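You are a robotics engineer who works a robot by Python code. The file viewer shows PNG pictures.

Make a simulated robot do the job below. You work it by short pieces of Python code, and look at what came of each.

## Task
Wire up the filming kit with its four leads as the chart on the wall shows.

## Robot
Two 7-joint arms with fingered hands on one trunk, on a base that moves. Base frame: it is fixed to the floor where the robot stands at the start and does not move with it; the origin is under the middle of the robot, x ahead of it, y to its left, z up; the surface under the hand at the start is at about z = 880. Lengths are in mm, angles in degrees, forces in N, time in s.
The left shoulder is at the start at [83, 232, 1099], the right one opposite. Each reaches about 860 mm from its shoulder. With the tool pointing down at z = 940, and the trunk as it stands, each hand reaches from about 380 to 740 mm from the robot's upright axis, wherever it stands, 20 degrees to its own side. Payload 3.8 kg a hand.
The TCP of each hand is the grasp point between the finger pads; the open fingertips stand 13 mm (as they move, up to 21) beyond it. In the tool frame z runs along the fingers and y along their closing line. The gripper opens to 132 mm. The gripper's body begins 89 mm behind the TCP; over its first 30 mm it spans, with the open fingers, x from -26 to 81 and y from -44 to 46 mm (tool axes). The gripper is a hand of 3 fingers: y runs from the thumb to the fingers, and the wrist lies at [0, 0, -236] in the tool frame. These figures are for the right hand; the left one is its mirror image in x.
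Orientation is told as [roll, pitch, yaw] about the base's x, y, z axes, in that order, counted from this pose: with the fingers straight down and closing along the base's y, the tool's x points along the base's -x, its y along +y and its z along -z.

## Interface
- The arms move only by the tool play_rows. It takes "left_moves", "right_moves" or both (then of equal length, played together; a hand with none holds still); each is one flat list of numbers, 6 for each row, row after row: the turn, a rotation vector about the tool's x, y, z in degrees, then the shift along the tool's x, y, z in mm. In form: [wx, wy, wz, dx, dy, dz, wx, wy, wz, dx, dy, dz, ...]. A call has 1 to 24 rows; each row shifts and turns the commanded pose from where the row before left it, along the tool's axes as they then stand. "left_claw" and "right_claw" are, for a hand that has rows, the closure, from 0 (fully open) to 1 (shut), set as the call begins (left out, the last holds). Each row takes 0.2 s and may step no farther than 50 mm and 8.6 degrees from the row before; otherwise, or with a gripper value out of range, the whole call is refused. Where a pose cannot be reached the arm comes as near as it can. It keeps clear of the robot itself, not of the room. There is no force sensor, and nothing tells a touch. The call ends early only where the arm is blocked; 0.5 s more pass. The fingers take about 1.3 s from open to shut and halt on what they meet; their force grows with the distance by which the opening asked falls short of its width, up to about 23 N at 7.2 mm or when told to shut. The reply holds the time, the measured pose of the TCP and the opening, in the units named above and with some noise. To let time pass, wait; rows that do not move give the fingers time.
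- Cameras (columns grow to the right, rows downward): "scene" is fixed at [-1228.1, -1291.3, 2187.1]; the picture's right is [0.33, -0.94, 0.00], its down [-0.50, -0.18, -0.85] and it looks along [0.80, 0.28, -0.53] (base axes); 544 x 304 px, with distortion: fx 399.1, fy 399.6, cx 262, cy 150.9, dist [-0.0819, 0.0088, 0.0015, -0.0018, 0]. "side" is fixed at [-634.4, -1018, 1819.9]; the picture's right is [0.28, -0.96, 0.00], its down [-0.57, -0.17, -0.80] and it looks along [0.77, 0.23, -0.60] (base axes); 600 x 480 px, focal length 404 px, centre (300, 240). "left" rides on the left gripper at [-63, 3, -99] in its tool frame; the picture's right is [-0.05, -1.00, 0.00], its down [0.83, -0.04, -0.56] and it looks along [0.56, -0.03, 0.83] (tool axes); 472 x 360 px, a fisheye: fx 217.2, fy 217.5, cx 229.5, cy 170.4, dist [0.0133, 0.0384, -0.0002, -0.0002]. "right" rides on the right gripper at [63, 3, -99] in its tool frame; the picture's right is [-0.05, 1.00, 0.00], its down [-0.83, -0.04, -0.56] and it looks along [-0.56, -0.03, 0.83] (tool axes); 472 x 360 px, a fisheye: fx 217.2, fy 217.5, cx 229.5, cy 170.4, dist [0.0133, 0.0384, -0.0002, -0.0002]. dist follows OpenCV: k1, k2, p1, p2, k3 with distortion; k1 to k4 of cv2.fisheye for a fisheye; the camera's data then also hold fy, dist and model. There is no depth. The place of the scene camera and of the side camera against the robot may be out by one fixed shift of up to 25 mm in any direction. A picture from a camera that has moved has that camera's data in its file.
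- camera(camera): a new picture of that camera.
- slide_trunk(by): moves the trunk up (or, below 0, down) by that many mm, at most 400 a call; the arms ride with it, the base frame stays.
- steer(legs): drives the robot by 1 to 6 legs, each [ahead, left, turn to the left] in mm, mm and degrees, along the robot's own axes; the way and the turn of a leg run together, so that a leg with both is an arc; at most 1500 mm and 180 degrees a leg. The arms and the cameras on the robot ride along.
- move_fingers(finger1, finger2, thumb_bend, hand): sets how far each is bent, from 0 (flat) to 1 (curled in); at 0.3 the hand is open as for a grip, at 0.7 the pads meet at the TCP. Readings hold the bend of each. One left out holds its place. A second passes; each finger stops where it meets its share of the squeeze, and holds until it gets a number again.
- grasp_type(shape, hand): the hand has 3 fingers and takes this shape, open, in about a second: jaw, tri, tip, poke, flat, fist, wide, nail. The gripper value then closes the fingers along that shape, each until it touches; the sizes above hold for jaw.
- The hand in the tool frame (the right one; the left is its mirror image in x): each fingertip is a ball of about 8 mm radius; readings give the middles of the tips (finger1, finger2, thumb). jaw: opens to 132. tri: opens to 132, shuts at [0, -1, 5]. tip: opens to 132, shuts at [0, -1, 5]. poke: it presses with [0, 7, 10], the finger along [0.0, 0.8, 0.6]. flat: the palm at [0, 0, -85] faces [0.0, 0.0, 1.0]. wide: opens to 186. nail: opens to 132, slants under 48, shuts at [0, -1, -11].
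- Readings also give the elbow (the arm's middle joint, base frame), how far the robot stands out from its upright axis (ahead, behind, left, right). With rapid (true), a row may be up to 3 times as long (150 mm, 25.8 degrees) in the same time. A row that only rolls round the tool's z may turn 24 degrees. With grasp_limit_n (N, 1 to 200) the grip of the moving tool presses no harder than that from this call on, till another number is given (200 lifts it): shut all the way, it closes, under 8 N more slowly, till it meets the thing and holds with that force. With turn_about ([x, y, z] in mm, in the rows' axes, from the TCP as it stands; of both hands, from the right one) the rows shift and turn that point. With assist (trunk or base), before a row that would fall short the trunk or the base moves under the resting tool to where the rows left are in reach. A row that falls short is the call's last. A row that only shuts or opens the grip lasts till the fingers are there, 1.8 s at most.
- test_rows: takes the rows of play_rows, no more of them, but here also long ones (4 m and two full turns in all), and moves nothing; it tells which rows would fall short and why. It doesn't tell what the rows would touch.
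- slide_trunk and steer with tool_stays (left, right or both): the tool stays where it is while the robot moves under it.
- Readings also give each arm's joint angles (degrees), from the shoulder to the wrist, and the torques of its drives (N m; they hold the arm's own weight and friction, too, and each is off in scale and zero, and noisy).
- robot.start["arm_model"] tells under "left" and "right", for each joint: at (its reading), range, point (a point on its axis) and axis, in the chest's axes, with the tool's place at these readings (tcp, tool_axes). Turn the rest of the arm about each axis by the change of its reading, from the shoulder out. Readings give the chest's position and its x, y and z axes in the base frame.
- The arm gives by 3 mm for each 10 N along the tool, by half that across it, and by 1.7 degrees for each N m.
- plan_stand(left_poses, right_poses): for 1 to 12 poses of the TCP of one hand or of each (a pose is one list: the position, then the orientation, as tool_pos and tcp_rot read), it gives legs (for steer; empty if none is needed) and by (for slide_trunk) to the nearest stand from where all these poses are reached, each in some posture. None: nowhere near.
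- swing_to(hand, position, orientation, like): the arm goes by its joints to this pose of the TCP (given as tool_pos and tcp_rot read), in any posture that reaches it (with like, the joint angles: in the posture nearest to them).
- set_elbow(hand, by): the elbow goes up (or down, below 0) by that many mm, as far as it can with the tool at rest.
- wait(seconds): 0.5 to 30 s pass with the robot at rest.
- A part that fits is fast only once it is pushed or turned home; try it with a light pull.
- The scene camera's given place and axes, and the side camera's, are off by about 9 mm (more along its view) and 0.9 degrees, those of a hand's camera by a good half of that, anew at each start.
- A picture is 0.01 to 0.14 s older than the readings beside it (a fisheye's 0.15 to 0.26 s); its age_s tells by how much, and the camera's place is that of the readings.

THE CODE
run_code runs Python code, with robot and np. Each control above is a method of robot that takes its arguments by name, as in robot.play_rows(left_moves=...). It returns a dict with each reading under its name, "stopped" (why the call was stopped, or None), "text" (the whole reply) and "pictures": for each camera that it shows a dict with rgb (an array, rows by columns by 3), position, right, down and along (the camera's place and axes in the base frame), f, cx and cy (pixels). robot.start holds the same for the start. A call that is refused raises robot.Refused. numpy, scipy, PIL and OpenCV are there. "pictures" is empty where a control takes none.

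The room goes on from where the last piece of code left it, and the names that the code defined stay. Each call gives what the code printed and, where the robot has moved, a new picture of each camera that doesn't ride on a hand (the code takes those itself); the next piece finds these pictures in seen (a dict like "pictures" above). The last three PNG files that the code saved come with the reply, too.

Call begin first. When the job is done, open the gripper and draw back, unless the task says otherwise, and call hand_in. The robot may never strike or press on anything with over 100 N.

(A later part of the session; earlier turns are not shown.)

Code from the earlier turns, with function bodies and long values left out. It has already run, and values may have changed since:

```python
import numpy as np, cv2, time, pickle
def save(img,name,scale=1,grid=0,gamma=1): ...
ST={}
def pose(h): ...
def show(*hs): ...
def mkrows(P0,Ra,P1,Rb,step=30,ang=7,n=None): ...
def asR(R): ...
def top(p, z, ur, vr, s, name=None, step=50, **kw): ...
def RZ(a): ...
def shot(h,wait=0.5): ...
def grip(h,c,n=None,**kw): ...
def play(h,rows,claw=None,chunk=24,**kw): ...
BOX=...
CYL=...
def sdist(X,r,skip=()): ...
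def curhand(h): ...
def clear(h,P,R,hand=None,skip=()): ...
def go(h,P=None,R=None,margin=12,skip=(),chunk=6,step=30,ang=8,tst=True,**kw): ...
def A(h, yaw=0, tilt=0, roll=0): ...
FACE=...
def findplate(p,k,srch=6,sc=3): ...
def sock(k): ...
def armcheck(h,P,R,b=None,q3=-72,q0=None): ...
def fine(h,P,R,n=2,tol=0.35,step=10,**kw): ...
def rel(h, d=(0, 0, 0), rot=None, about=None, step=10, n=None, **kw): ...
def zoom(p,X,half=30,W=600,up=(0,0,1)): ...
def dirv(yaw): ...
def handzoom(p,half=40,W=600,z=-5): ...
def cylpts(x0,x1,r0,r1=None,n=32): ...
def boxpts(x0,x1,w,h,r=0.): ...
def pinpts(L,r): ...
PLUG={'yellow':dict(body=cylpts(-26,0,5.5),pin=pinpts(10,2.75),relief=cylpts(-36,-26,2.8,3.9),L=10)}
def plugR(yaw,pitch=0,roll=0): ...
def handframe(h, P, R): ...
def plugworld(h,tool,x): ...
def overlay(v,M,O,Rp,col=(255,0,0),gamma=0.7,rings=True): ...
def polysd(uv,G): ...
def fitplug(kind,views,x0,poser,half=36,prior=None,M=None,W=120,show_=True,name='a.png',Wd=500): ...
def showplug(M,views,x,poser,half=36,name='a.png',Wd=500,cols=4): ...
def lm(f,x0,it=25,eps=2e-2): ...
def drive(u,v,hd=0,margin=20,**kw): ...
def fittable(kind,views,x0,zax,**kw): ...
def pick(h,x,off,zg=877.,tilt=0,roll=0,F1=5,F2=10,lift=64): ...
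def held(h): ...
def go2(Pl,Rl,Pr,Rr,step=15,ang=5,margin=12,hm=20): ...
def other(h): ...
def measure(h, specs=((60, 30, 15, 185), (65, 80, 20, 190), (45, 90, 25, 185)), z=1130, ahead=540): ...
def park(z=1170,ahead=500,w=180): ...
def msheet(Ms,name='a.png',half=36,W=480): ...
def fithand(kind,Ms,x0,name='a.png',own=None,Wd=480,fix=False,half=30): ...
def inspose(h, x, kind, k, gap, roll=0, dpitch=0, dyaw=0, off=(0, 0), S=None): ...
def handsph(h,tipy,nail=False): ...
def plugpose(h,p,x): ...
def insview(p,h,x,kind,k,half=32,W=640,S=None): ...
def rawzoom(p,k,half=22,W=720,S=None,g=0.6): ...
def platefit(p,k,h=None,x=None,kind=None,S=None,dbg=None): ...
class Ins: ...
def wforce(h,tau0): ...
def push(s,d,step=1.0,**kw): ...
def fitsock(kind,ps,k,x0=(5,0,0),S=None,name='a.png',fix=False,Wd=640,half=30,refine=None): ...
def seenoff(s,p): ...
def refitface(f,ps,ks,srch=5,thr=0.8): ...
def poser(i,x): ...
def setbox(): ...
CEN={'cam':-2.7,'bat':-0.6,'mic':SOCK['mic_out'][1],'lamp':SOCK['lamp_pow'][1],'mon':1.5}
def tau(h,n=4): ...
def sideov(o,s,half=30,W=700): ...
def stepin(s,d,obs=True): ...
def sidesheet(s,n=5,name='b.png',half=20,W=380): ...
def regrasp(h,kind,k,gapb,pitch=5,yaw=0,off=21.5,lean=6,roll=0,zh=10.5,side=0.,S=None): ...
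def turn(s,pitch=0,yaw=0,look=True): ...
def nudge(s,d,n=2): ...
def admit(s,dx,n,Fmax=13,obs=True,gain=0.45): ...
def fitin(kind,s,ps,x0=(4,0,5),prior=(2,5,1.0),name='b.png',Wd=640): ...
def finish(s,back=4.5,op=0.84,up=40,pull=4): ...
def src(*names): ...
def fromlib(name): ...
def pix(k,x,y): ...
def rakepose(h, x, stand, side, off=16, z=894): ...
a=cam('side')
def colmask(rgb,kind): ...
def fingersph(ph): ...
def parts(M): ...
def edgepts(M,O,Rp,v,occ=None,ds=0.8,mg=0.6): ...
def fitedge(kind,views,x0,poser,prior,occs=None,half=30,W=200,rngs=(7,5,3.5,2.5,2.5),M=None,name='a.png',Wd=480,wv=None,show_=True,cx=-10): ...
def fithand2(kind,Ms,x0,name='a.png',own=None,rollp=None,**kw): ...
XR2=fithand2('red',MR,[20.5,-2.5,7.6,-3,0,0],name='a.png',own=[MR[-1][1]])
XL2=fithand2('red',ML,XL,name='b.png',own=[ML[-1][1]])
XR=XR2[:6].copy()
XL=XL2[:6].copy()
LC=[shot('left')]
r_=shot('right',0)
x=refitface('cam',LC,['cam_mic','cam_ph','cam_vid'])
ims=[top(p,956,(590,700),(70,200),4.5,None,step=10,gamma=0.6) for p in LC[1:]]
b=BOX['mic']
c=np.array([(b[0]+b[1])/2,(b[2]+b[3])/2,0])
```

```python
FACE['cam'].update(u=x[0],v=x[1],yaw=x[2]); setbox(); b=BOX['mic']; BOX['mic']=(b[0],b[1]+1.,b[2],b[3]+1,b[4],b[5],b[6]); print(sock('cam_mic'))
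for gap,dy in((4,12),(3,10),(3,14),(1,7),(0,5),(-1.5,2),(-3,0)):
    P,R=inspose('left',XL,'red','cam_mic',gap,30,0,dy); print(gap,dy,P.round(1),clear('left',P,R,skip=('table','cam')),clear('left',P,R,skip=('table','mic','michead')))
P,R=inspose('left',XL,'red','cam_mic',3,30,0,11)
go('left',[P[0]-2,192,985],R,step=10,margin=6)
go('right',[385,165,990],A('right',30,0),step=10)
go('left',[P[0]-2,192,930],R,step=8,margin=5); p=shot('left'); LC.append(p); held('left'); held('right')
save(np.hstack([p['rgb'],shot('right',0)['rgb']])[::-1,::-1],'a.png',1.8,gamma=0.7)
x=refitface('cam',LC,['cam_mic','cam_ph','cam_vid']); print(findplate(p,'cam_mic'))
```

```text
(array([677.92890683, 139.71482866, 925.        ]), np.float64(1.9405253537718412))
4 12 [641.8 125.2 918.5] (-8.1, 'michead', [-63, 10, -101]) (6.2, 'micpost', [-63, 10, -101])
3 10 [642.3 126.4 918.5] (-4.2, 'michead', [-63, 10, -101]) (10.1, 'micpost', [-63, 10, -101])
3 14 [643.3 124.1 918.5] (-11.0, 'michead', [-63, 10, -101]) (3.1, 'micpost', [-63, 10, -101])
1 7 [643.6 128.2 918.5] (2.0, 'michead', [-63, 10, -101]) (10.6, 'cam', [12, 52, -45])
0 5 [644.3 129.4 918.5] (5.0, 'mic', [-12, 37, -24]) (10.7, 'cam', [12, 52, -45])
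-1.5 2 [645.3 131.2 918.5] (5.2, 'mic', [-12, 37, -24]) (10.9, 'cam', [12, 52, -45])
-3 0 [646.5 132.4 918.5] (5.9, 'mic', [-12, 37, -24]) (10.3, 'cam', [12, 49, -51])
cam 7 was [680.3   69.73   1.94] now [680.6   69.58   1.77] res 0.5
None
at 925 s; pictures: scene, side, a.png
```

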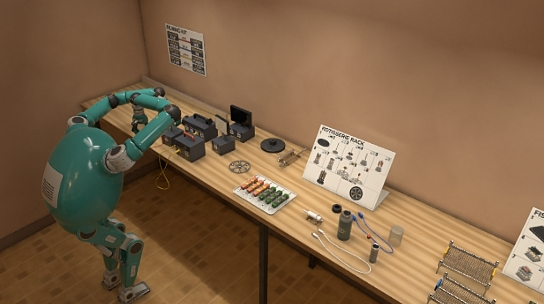

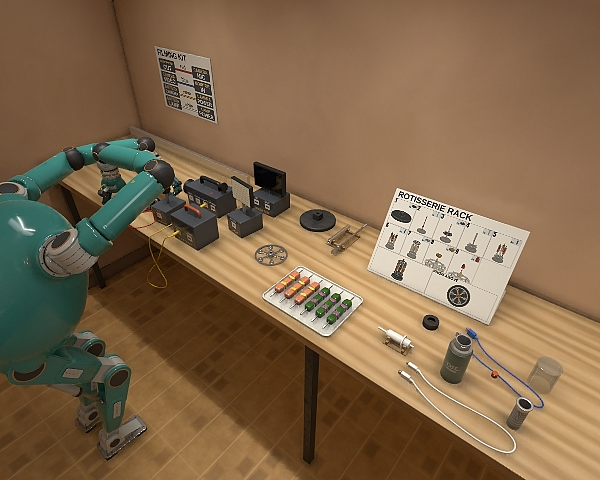

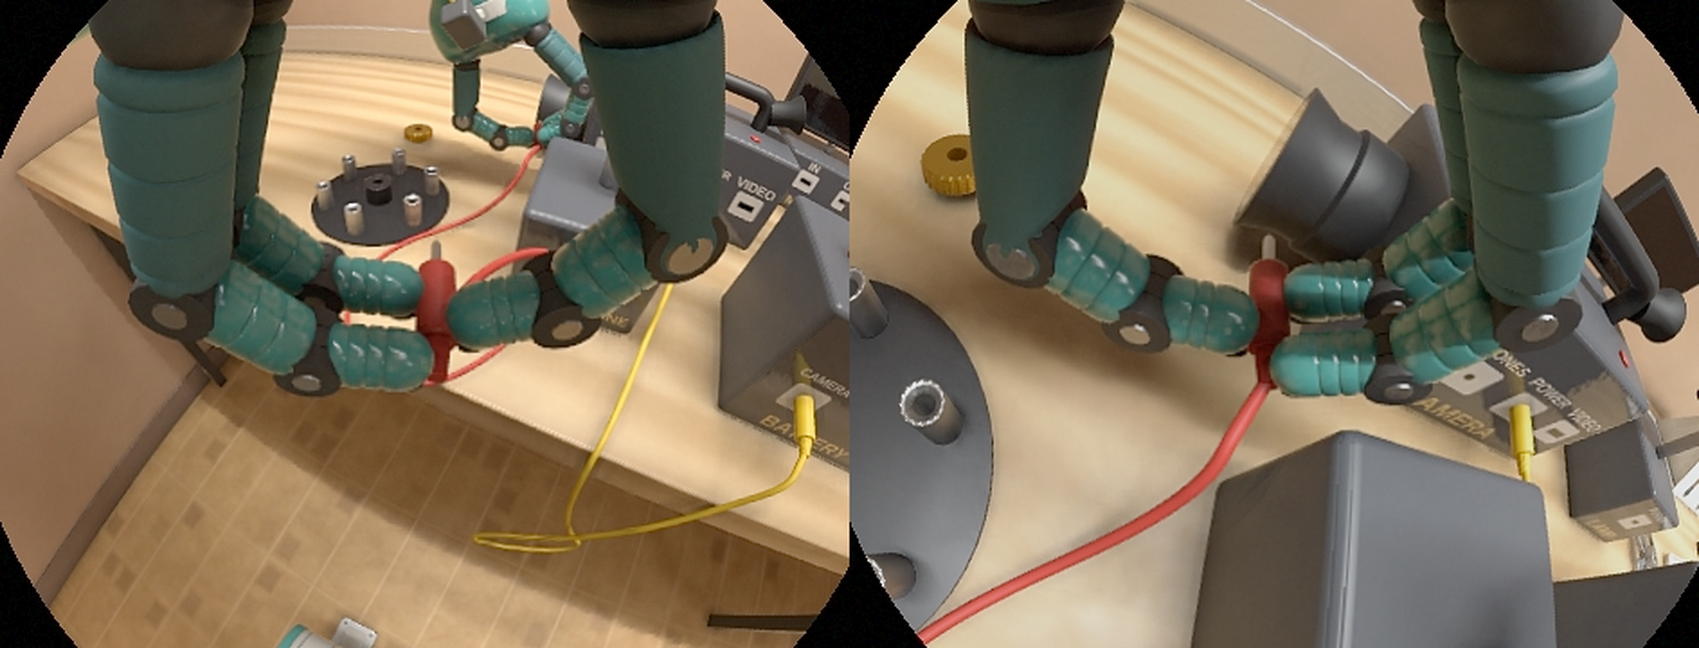

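```python
FACE['cam'].update(u=x[0],v=x[1],yaw=x[2]); mb=BOX['mic']; setbox(); BOX['mic']=mb
def cl(h,P,R,keys):
    S=handsph(h,*curhand(h)); X=np.asarray(P,float)+S[:,:3]@asR(R).T; allk=list(BOX)+list(CYL)
    return {k:round(float(sdist(X,S[:,3],[j for j in allk if j!=k])[0]),1) for k in keys}
for roll in(34,38,42):
  for gap,dy in((2.5,8),(2.5,6),(2.5,4),(0,3),(-3,0),(-13,0)):
    P,R=inspose('left',XL,'red','cam_mic',gap,roll,0,dy); print(roll,gap,dy,P.round(1),cl('left',P,R,['mic','michead','micpost','cam','table','disc','lens']))
print(armcheck('left',P,R)); show('left')
```

```text
34 2.5 8 [642.9 127.1 919. ] {'mic': 4.1, 'michead': 4.9, 'micpost': 19.4, 'cam': 12.3, 'table': 26.2, 'disc': 59.3, 'lens': 38.0}
34 2.5 6 [642.5 128.2 919. ] {'mic': 3.3, 'michead': 8.6, 'micpost': 23.1, 'cam': 13.2, 'table': 26.2, 'disc': 59.4, 'lens': 37.1}
34 2.5 4 [642.1 129.4 919. ] {'mic': 2.5, 'michead': 12.2, 'micpost': 26.7, 'cam': 14.2, 'table': 26.2, 'disc': 59.5, 'lens': 36.1}
34 0 3 [644.4 130.1 919. ] {'mic': 4.6, 'michead': 15.0, 'micpost': 29.3, 'cam': 12.2, 'table': 26.2, 'disc': 61.1, 'lens': 33.3}
34 -3 0 [647. 132. 919.] {'mic': 6.5, 'michead': 21.8, 'micpost': 35.9, 'cam': 10.5, 'table': 26.2, 'disc': 63.6, 'lens': 27.9}
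34 -13 0 [657.  132.3 919. ] {'mic': 16.5, 'michead': 27.0, 'micpost': 40.7, 'cam': 0.7, 'table': 26.2, 'disc': 70.1, 'lens': 20.3}
38 2.5 8 [643.  126.7 919.5] {'mic': 4.0, 'michead': 9.9, 'micpost': 24.7, 'cam': 13.1, 'table': 24.3, 'disc': 58.4, 'lens': 35.3}
38 2.5 6 [642.5 127.8 919.5] {'mic': 3.2, 'michead': 13.7, 'micpost': 28.4, 'cam': 13.9, 'table': 24.3, 'disc': 58.5, 'lens': 34.2}
38 2.5 4 [642.1 129.  919.5] {'mic': 2.5, 'michead': 17.4, 'micpost': 32.1, 'cam': 14.7, 'table': 24.3, 'disc': 58.7, 'lens': 33.0}
38 0 3 [644.5 129.7 919.5] {'mic': 4.6, 'michead': 20.1, 'micpost': 34.6, 'cam': 12.6, 'table': 24.3, 'disc': 60.3, 'lens': 31.0}
38 -3 0 [647.  131.5 919.5] {'mic': 6.6, 'michead': 26.9, 'micpost': 41.1, 'cam': 10.8, 'table': 24.3, 'disc': 62.9, 'lens': 25.1}
38 -13 0 [657.  131.9 919.5] {'mic': 16.6, 'michead': 31.7, 'micpost': 45.5, 'cam': 1.0, 'table': 24.3, 'disc': 69.4, 'lens': 17.0}
42 2.5 8 [643.  126.3 920. ] {'mic': 3.9, 'michead': 15.2, 'micpost': 29.9, 'cam': 13.9, 'table': 22.5, 'disc': 56.7, 'lens': 32.5}
42 2.5 6 [642.6 127.5 920. ] {'mic': 3.2, 'michead': 18.9, 'micpost': 33.6, 'cam': 14.6, 'table': 22.5, 'disc': 57.0, 'lens': 31.1}
42 2.5 4 [642.2 128.6 920. ] {'mic': 2.5, 'michead': 22.7, 'micpost': 37.3, 'cam': 15.2, 'table': 22.5, 'disc': 57.3, 'lens': 29.7}
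42 0 3 [644.5 129.3 920. ] {'mic': 4.7, 'michead': 25.3, 'micpost': 39.7, 'cam': 13.1, 'table': 22.5, 'disc': 58.9, 'lens': 27.7}
42 -3 0 [647.  131.2 920. ] {'mic': 6.8, 'michead': 32.1, 'micpost': 46.3, 'cam': 11.0, 'table': 22.5, 'disc': 61.4, 'lens': 22.5}
42 -13 0 [657.  131.5 920. ] {'mic': 16.8, 'michead': 36.5, 'micpost': 50.3, 'cam': 1.0, 'table': 22.5, 'disc': 66.4, 'lens': 13.9}
([109, 46, -72, 63, 125, -66, -59], np.float64(0.0), [418.0, 462.0, 1091.0], 95, 'lens')
left pos [641.  191.9 930.3] rpy [  30.    -0.8 -171.1] open 4.4 q [107, 54, -64, 77, 107, -73, -35] elb [ 401.  503. 1096.]
base [ 19. 134.] 0.1 trunk [-380.0, 101.0] t 924.7
at 925 s; pictures: none, as the robot has not moved
```

```python
I=Ins('left',XL,'red','cam_mic',38,0,6)
P,R=I.target(3.2); lat=RZ(I.S[1])@[0,1,0]
go('left',P+lat*55+[0,0,2],R,step=8,margin=2); p=fine('left',P+lat*45,R,step=5); t1=tau('left')
ps=[p]
for s in(30,16): ps.append(fine('left',P+lat*s,R,n=1,step=4)); print(wforce('left',t1).round(1))
held('left')
save(np.hstack([rawzoom(p,'cam_mic',45,600) for p in ps]),'a.png')
x=refitface('cam',LC+ps,['cam_mic','cam_ph','cam_vid']); x=refitface('cam',ps,['cam_mic','cam_ph','cam_vid'])
save(ps[-1]['rgb'][::-1,::-1],'b.png',2,gamma=0.7)
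```

```text
[ 1.  -3.4  0.4]
[-1.5 -3.   0.2]
cam 7 was [680.6   69.58   1.77] now [680.6   69.58   1.77] res 0.51
Traceback (most recent call last):
  File "code128", line 8, in <module>
    x=refitface('cam',LC+ps,['cam_mic','cam_ph','cam_vid']); x=refitface('cam',ps,['cam_mic','cam_ph','cam_vid'])
                                                               ~~~~~~~~~^^^^^^^^^^^^^^^^^^^^^^^^^^^^^^^^^^^^^^^^^
  File "code82", line 10, in refitface
    s=lm(fn,[F['u'],F['v'],F['yaw']]); print(f,len(obs),'was',np.round([F['u'],F['v'],F['yaw']],2),'now',s.x.round(2),'res',np.abs(s.fun).max().round(2)); return s.x
  File "code55", line 3, in lm
    x=np.array(x0,float); r=f(x); lam=1e-3
                            ~^^^
  File "code82", line 9, in fn
    G=dict(F,u=x[0],v=x[1],yaw=x[2]); return np.r_[np.concatenate([proj(p,faceX(G,SOCK[k][1],925))-uv for p,k,uv in obs]),(x[2]-F['yaw'])*0.1]
                                                   ~~~~~~~~~~~~~~^^^^^^^^^^^^^^^^^^^^^^^^^^^^^^^^^^^^^^^^^^^^^^^^^^^^^^^^
ValueError: need at least one array to concatenate
at 935 s; pictures: scene, side, a.png
```

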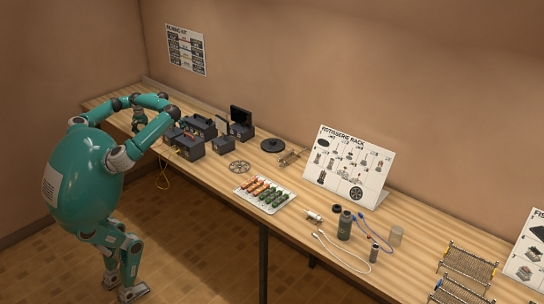

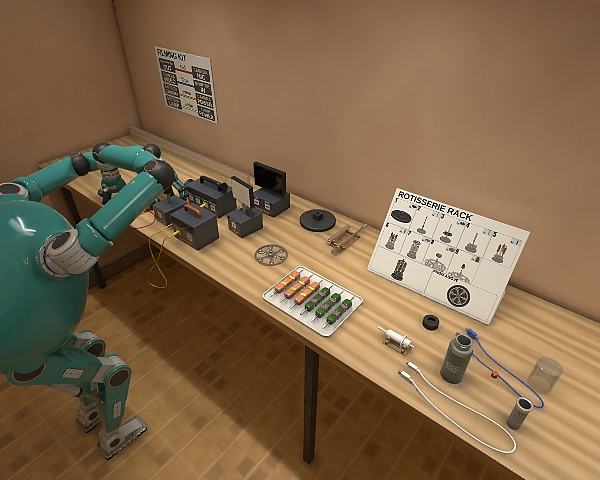

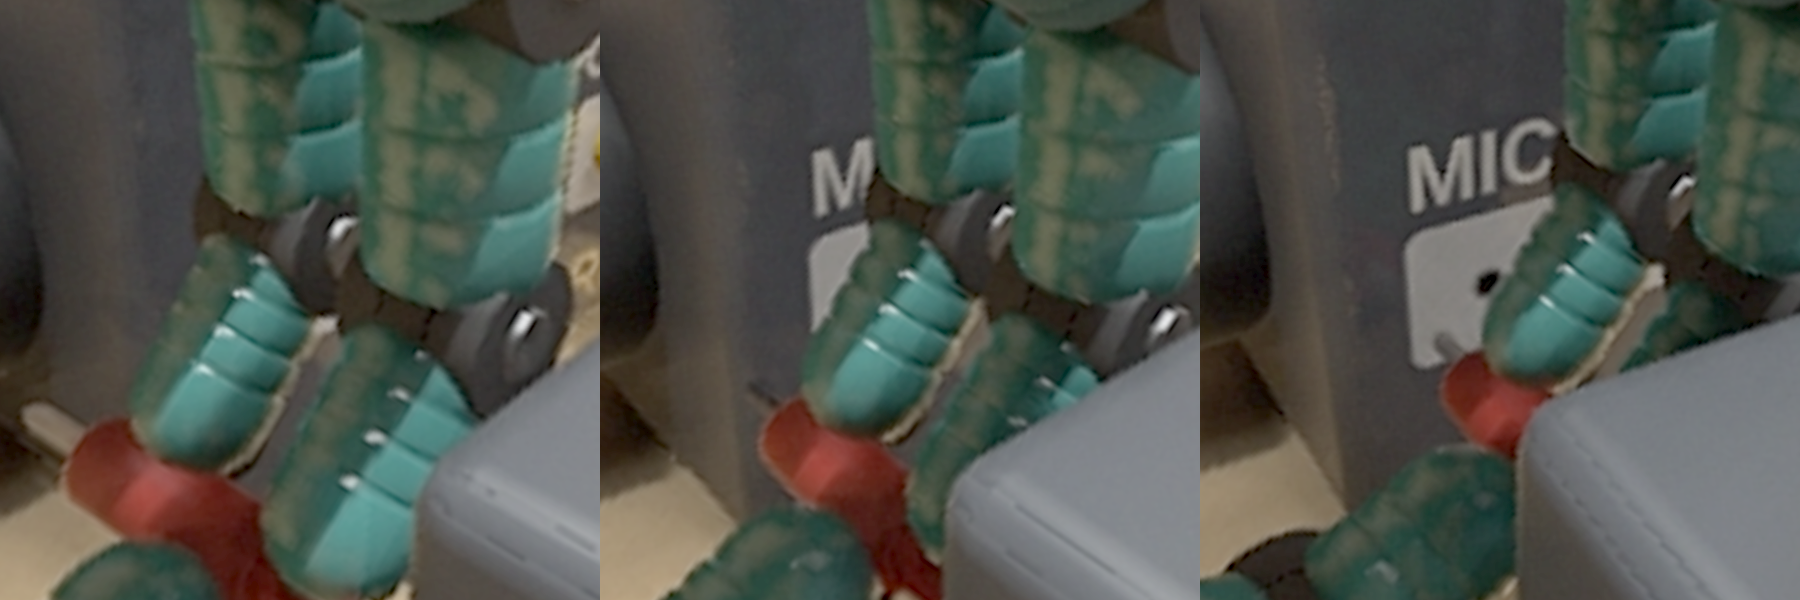

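```python
I.look(); I.off=(7,0); I.to(3.0,step=3); I.off=(0,0); I.to(2.6,step=3); I.look(); held('left')
save(np.hstack([rawzoom(p,'cam_mic',24,600) for p in I.log[-3:]]),'a.png')
save(insview(I.log[-1],'left',XL,'red','cam_mic'),'b.png') if insview(I.log[-1],'left',XL,'red','cam_mic') is not None else None
```

```text
tip(depth,left,up): est [-1.23 17.02 -0.32] seen [-1.23 17.02 -0.32] read [-1.32 16.27  0.15] plate [0.79 0.41] rms 3 vis 0.32 open 4.1
tip(depth,left,up): est [-2.38  7.2  -0.35] seen [-1.95  7.   -0.69] read [-2.03  6.71 -0.61] plate [0.34 0.02] rms 6 vis 0.61 open 3.6
tip(depth,left,up): est [-2.33 -0.35 -0.5 ] seen [-1.47 -0.81 -1.21] read [-1.61 -0.91 -1.35] plate [ 0.16 -0.24] rms 8 vis 0.78 open 3.5
tip(depth,left,up): est [-2.12 -0.48 -0.7 ] seen [-1.45 -0.81 -1.23] read [-1.61 -0.91 -1.39] plate [ 0.17 -0.28] rms 8 vis 0.78 open 3.5
at 939 s; pictures: scene, side, a.png, b.png
```

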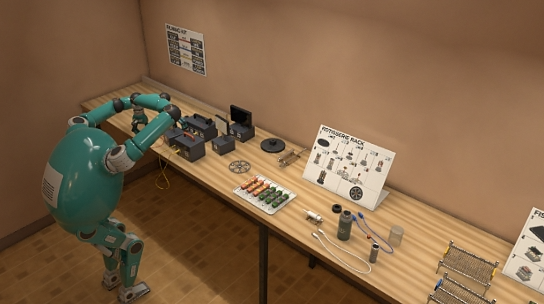

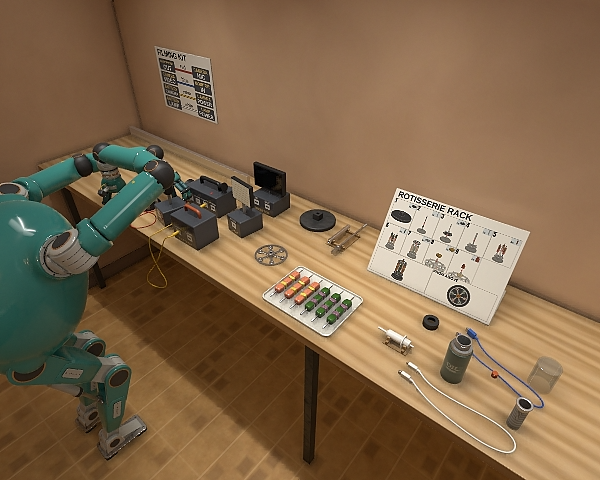

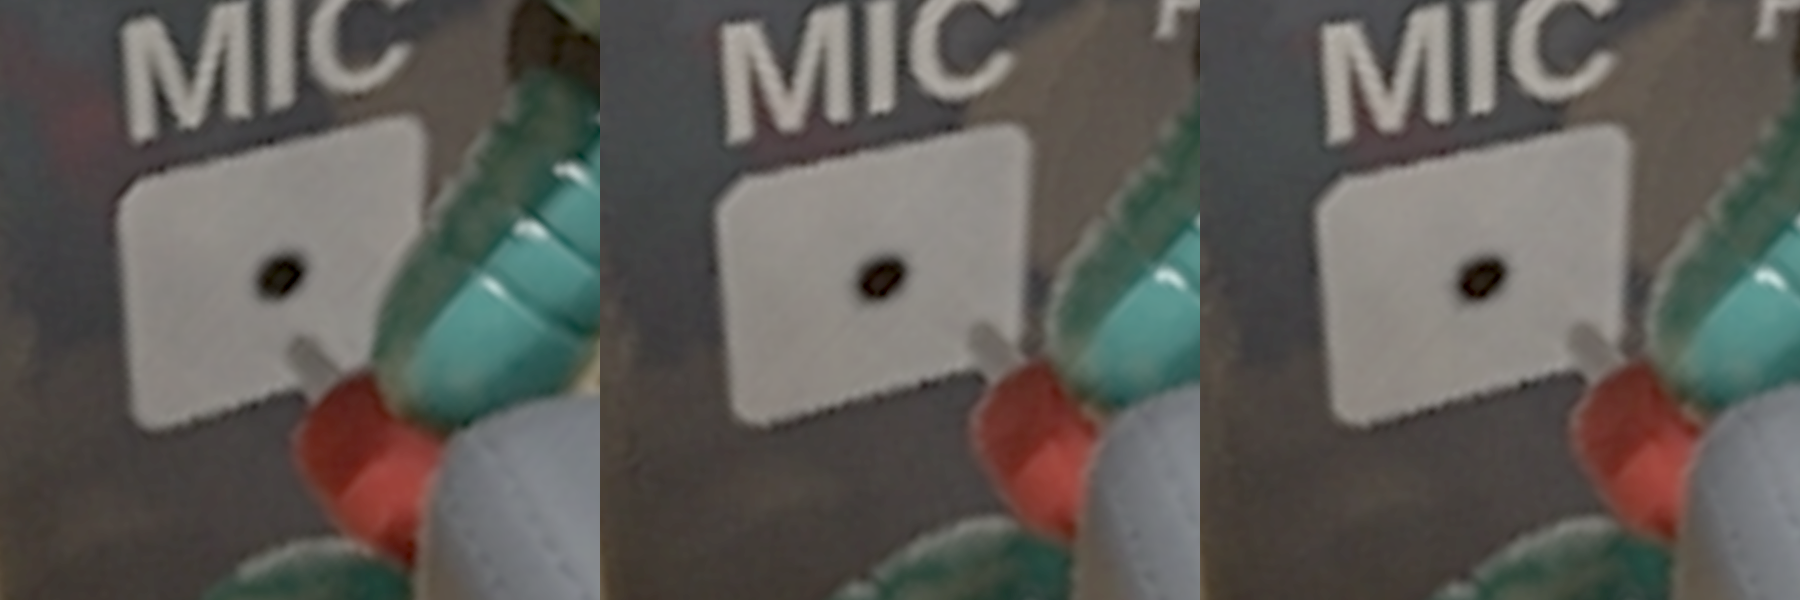

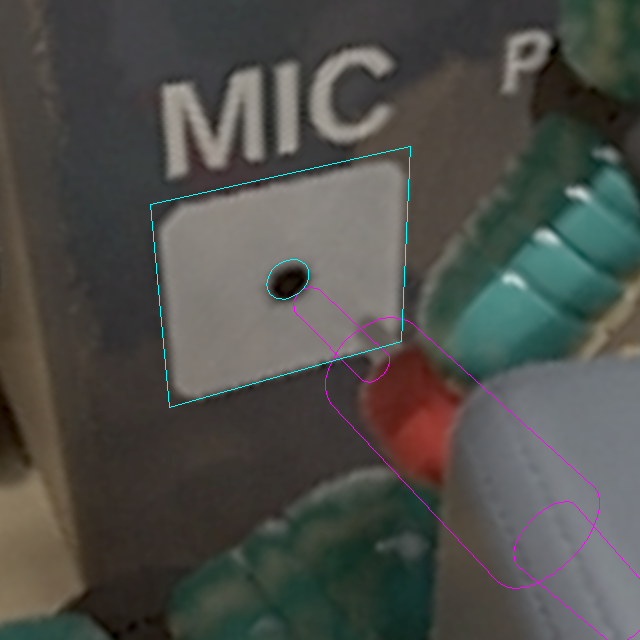

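```python
qs=[LC[-1]]+ps+I.log[1:3]
ims=[]
for p in qs:
    O,Rp=plugworld('left',p['toolf'],XL); P_,H=handframe('left',*p['toolf']); v=zoom(p,O+Rp@[-8,0,0],30,480,up=H[:,2]); ims.append(overlay(v,PLUG['red'],O,Rp,(255,0,255),rings=False))
save(np.vstack([np.hstack(ims[:3]),np.hstack(ims[3:])]),'a.png')
r_=shot('right',0); save(np.hstack([I.log[-1]['rgb'],r_['rgb']])[::-1,::-1],'b.png',1.8,gamma=0.7); print(ST['left_fingertips'],wforce('left',t1))
```

```text
[[-12.3, 6.7, -11.0], [12.9, 8.9, -10.8], [0.8, -13.0, -11.9]] [-4.10445345 -2.27724303  1.40845652]
at 939 s; pictures: a.png, b.png
```

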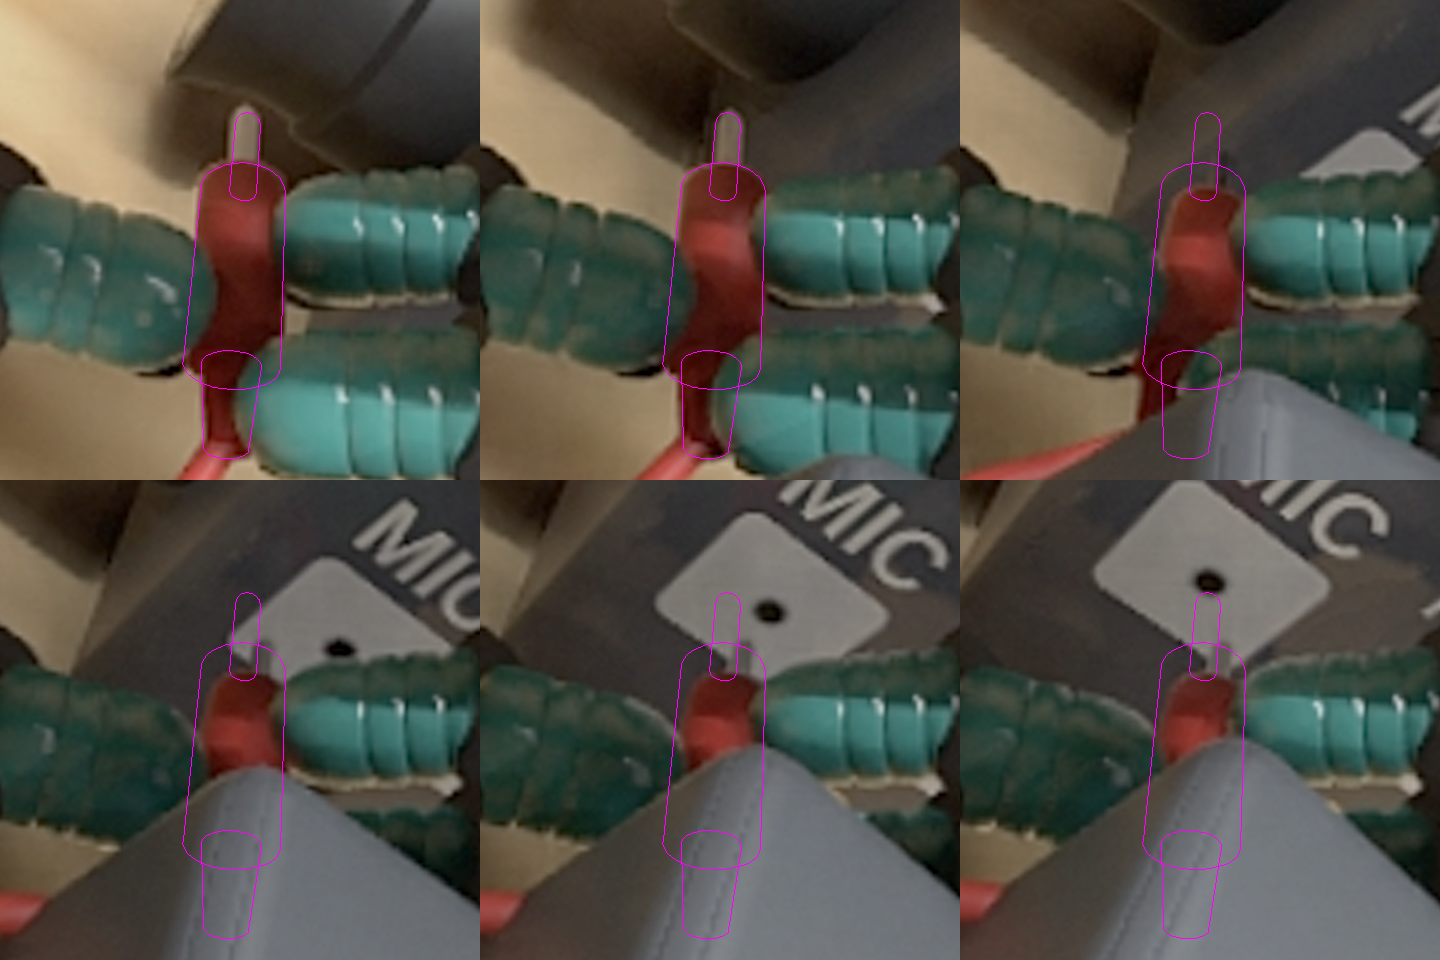

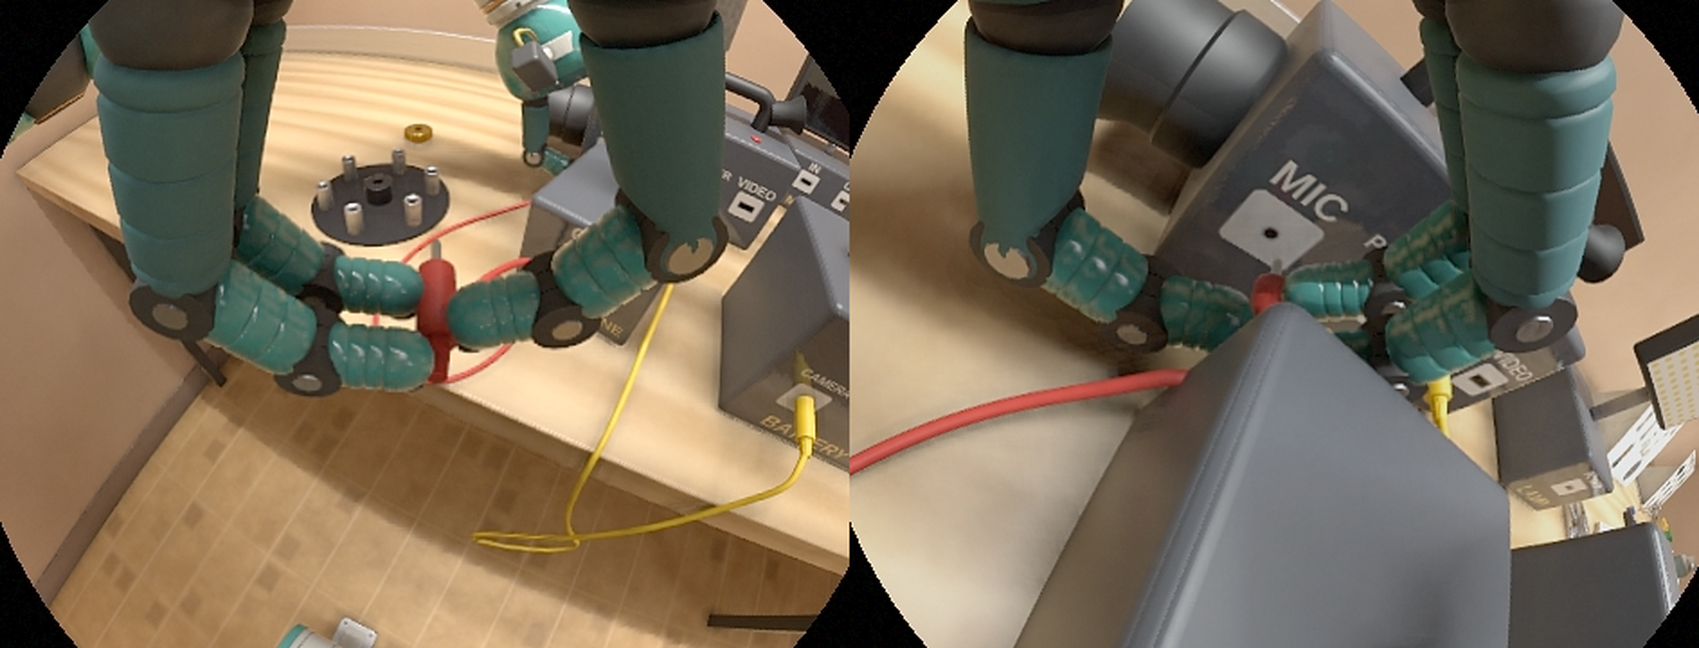

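```python
P,R=I.target(2.6); ps2=[]
for s in(16,32,55):
    P0,Ra=pose('left'); play('left',mkrows(P0,Ra,P+lat*s+[0,0,0.5],R,4,3)); ps2.append(shot('left')); print(ST['left_opening'],wforce('left',t1).round(1))
held('left')
go('left',[640,205,975],A('left',3,0,28),step=8,margin=2); ps2.append(shot('left')); held('left')
ims=[]
for p in ps2:
    O,Rp=plugworld('left',p['toolf'],XL); P_,H=handframe('left',*p['toolf']); v=zoom(p,O+Rp@[-8,0,0],30,480,up=H[:,2]); ims.append(overlay(v,PLUG['red'],O,Rp,(255,0,255),rings=False))
save(np.hstack(ims),'a.png')
r_=shot('right',0); save(np.hstack([ps2[-1]['rgb'],r_['rgb']])[::-1,::-1],'b.png',1.8,gamma=0.7); top(ps2[-1],956,(500,700),(70,220),4,'c.png',step=10,gamma=0.6)
```

```text
2.8 [-5.1  3.4  0.9]
3.2 [-5.5  3.  -1.3]
2.9 [-2.2  1.  -0.4]
at 948 s; pictures: scene, side, a.png, b.png, c.png
```

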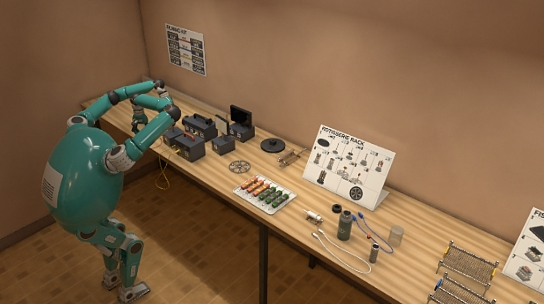

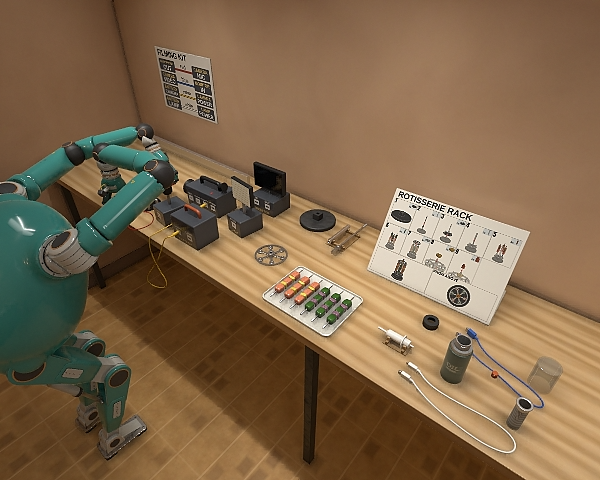

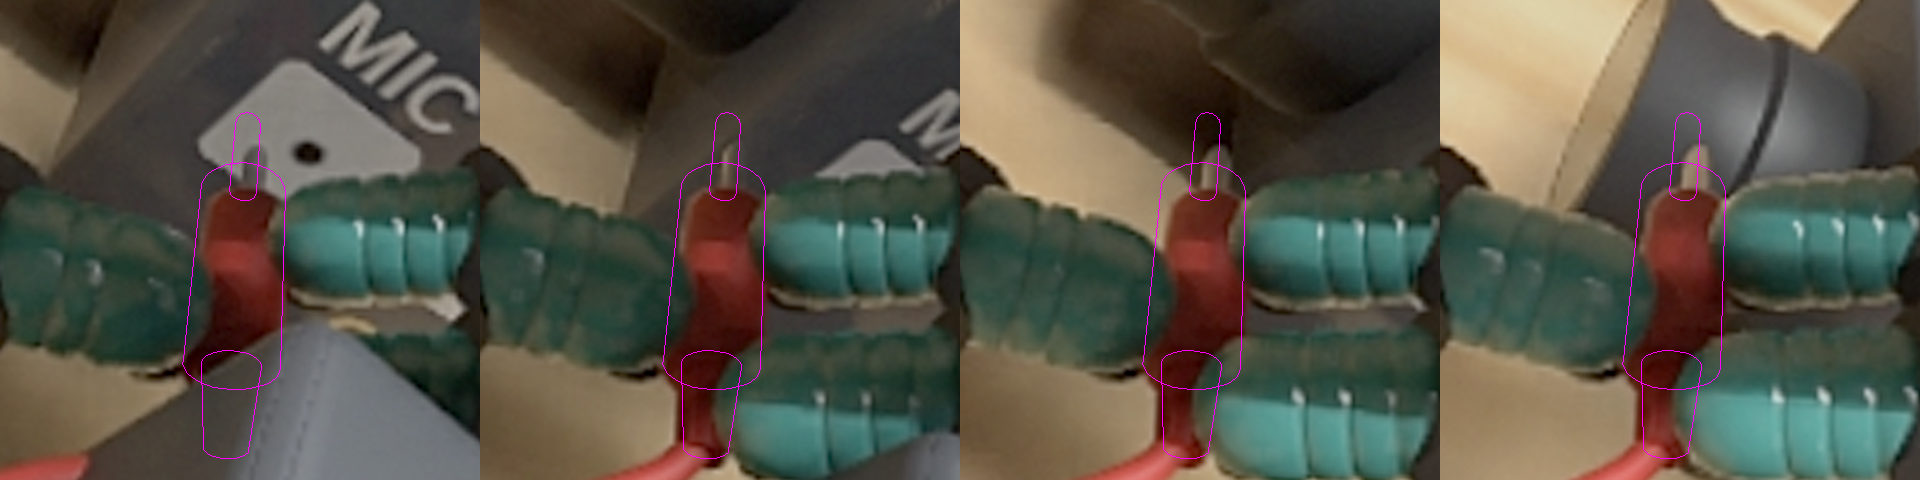

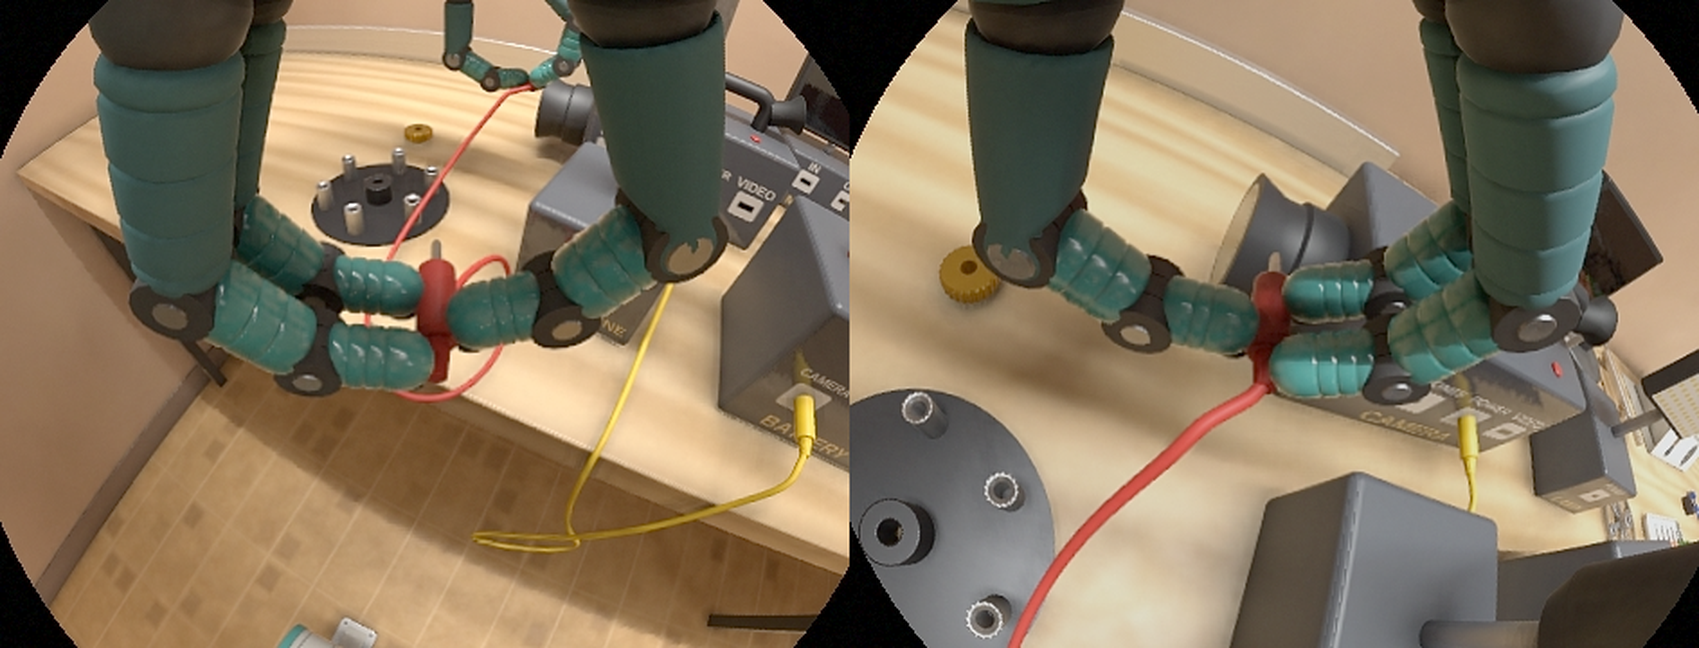

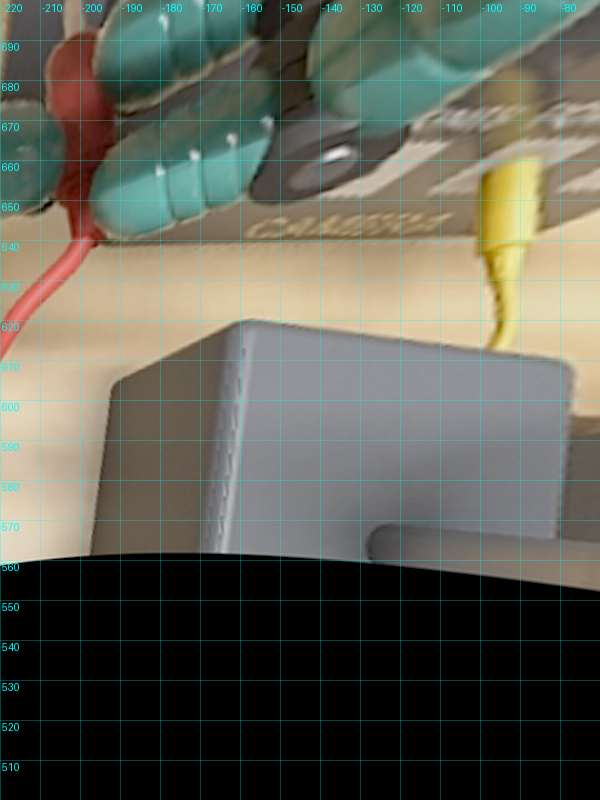

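```python
MIC0=dict(FACE['mic']); print(MIC0,CEN)
FACE['mic'].update(u=509.,v=130.5,yaw=-7.); setbox(); print(BOX['mic'],CYL['michead'])
R=A('left',8,4,0); P=np.array([650,226,878.]); print(cl('left',P,R,['mic','michead','cam','disc','lens','nut']))
go('left',P+[0,0,60],R,step=8,margin=8); held('left')
p=fine('left',P+[0,0,12],R,n=1,step=8); a=p
P0,Ra=pose('left'); play('left',mkrows(P0,Ra,P0+[0,0,877.6-p['toolf'][0][2]],Ra,3)); b=shot('left'); print(b['toolf'][0],ST['left_opening'])
save(np.hstack([a['rgb'],b['rgb']])[::-1,::-1],'a.png',1.8,gamma=0.7)
```

```text
{'u': np.float64(508.907249954738), 'v': 128, 'yaw': np.float64(5.569900407990345), 'w': 45, 'ref': 20} {'cam': -2.7, 'bat': -0.6, 'mic': np.float64(0.7263687836485114), 'lamp': np.float64(-0.5947779225992337), 'mon': 1.5}
(np.float64(508.5126970260775), np.float64(615.5126970260775), np.float64(79.75903558694188), np.float64(166.75903558694188), 880.0, 956, -7.0) (np.float64(562.0126970260775), np.float64(123.25903558694188), 22, 1005, 1112)
{'mic': 14.6, 'michead': 52.9, 'cam': 5.3, 'disc': 9.8, 'lens': 18.5, 'nut': 54.1}
Traceback (most recent call last):
  File "code132", line 4, in <module>
    go('left',P+[0,0,60],R,step=8,margin=8); held('left')
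    ~~^^^^^^^^^^^^^^^^^^^^^^^^^^^^^^^^^^^^^
Halt: path too near: (5.3, 'cam', [12, 52, -45])
at 948 s; pictures: none, as the robot has not moved
```

```python
top(ps2[-1],885,(560,760),(150,420),3,'b.png',step=20,gamma=0.6)
hand=(19.5,True)
res=[]
for u in range(630,680,5):
  for v in range(215,260,5):
    for yw in(-10,0,10,20,30):
        c=clear('left',[u,v,877],A('left',yw,2),hand=hand,skip=('table',)); res.append((c[0],u,v,yw,c[1]))
res.sort(reverse=True); print(res[:12])
```

```text
[(20.6, 650, 255, -10, 'nut'), (20.1, 650, 250, -10, 'lens'), (18.9, 655, 255, 0, 'disc'), (18.9, 655, 250, 0, 'disc'), (18.4, 645, 245, -10, 'disc'), (18.1, 645, 250, -10, 'disc'), (18.0, 645, 255, -10, 'disc'), (17.8, 650, 245, -10, 'lens'), (17.6, 655, 255, -10, 'nut'), (17.5, 655, 250, -10, 'lens'), (16.2, 655, 245, 0, 'cam'), (16.2, 650, 240, -10, 'lens')]
at 948 s; pictures: b.png
```

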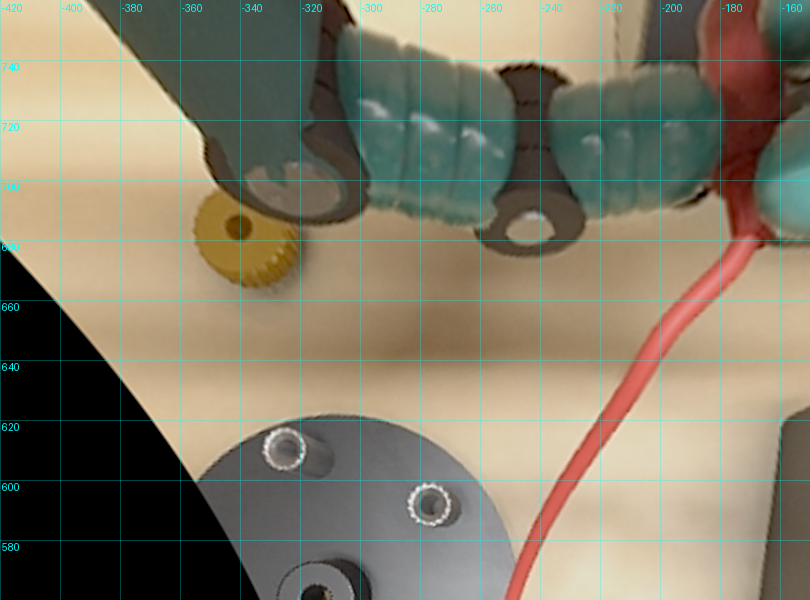

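```python
R=A('left',5,3,0); P=np.array([652,243,878.]); print(cl('left',P,R,['mic','michead','cam','disc','lens','nut']))
go('left',P+[0,0,65],R,step=8,margin=8); held('left')
p=fine('left',P+[0,0,12],R,n=1,step=8); a=p
P0,Ra=pose('left'); play('left',mkrows(P0,Ra,P0+[0,0,877.8-p['toolf'][0][2]],Ra,3)); b=shot('left'); print(b['toolf'][0],ST['left_opening'])
save(np.hstack([a['rgb'],b['rgb']])[::-1,::-1],'a.png',1.8,gamma=0.7)
```

```text
{'mic': 26.4, 'michead': 72.9, 'cam': 18.8, 'disc': 11.2, 'lens': 18.3, 'nut': 39.7}
move off by [1.9 1.9 1.5] 0.3
[651.70029674 241.42917267 879.34059287] 3.9
at 954 s; pictures: scene, side, a.png
```

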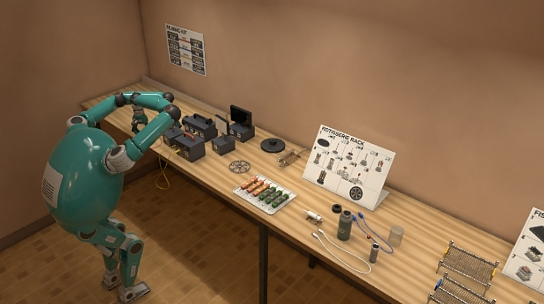

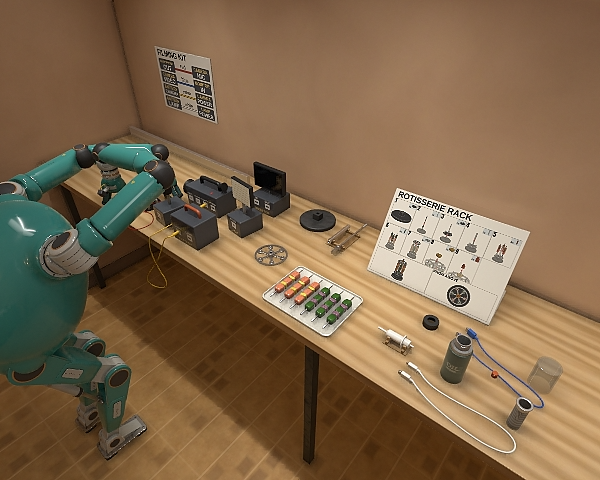

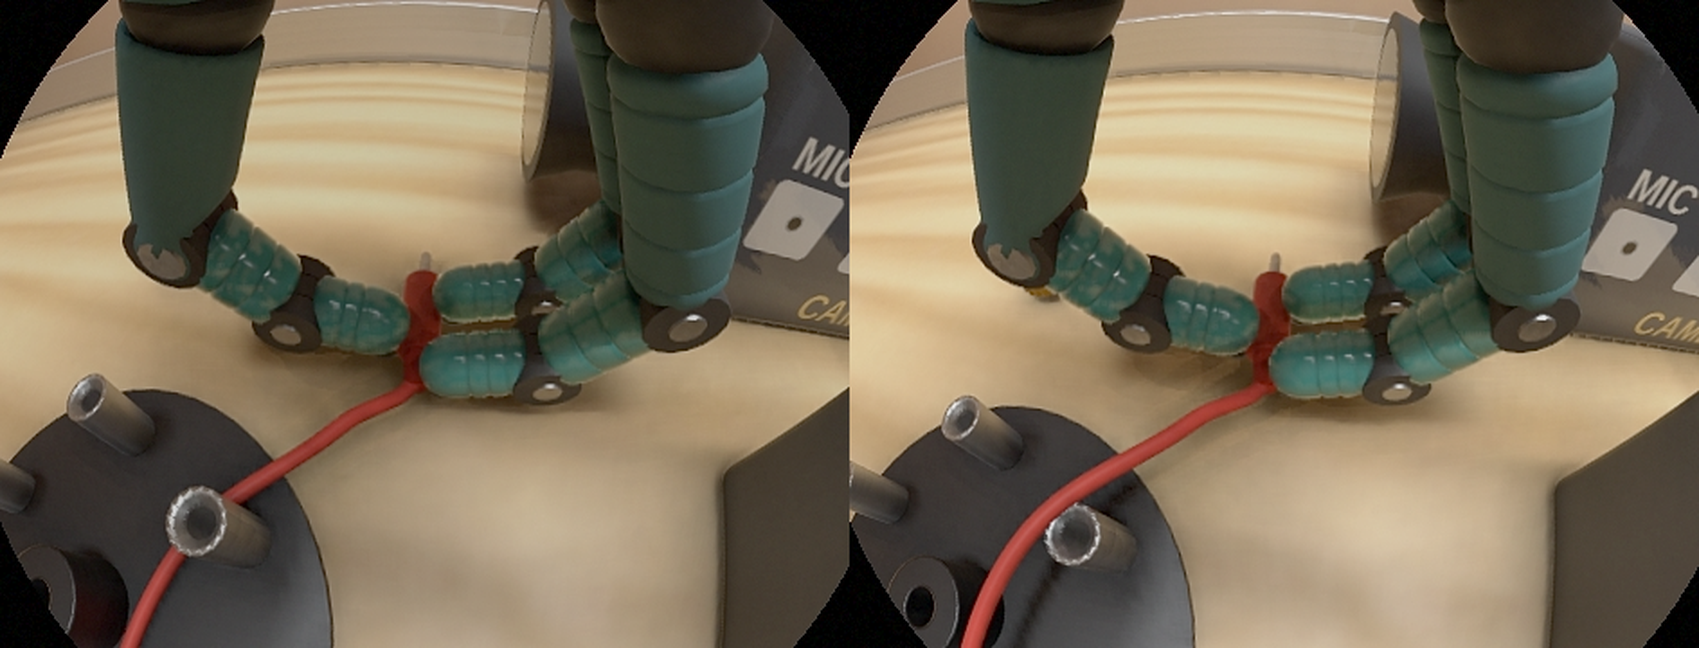

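```python
grip('left',0.82); a=shot('left'); rel('left',[0,0,40],step=8); b=shot('left'); rel('left',[0,0,70],step=15); c=shot('left'); held('right')
save(np.hstack([q['rgb'][::-1,::-1] for q in(a,b,c)]),'a.png',1.3,gamma=0.7)
r_=shot('right',0); save(r_['rgb'][::-1,::-1],'b.png',2,gamma=0.7)
```

```text
at 960 s; pictures: scene, side, a.png, b.png
```

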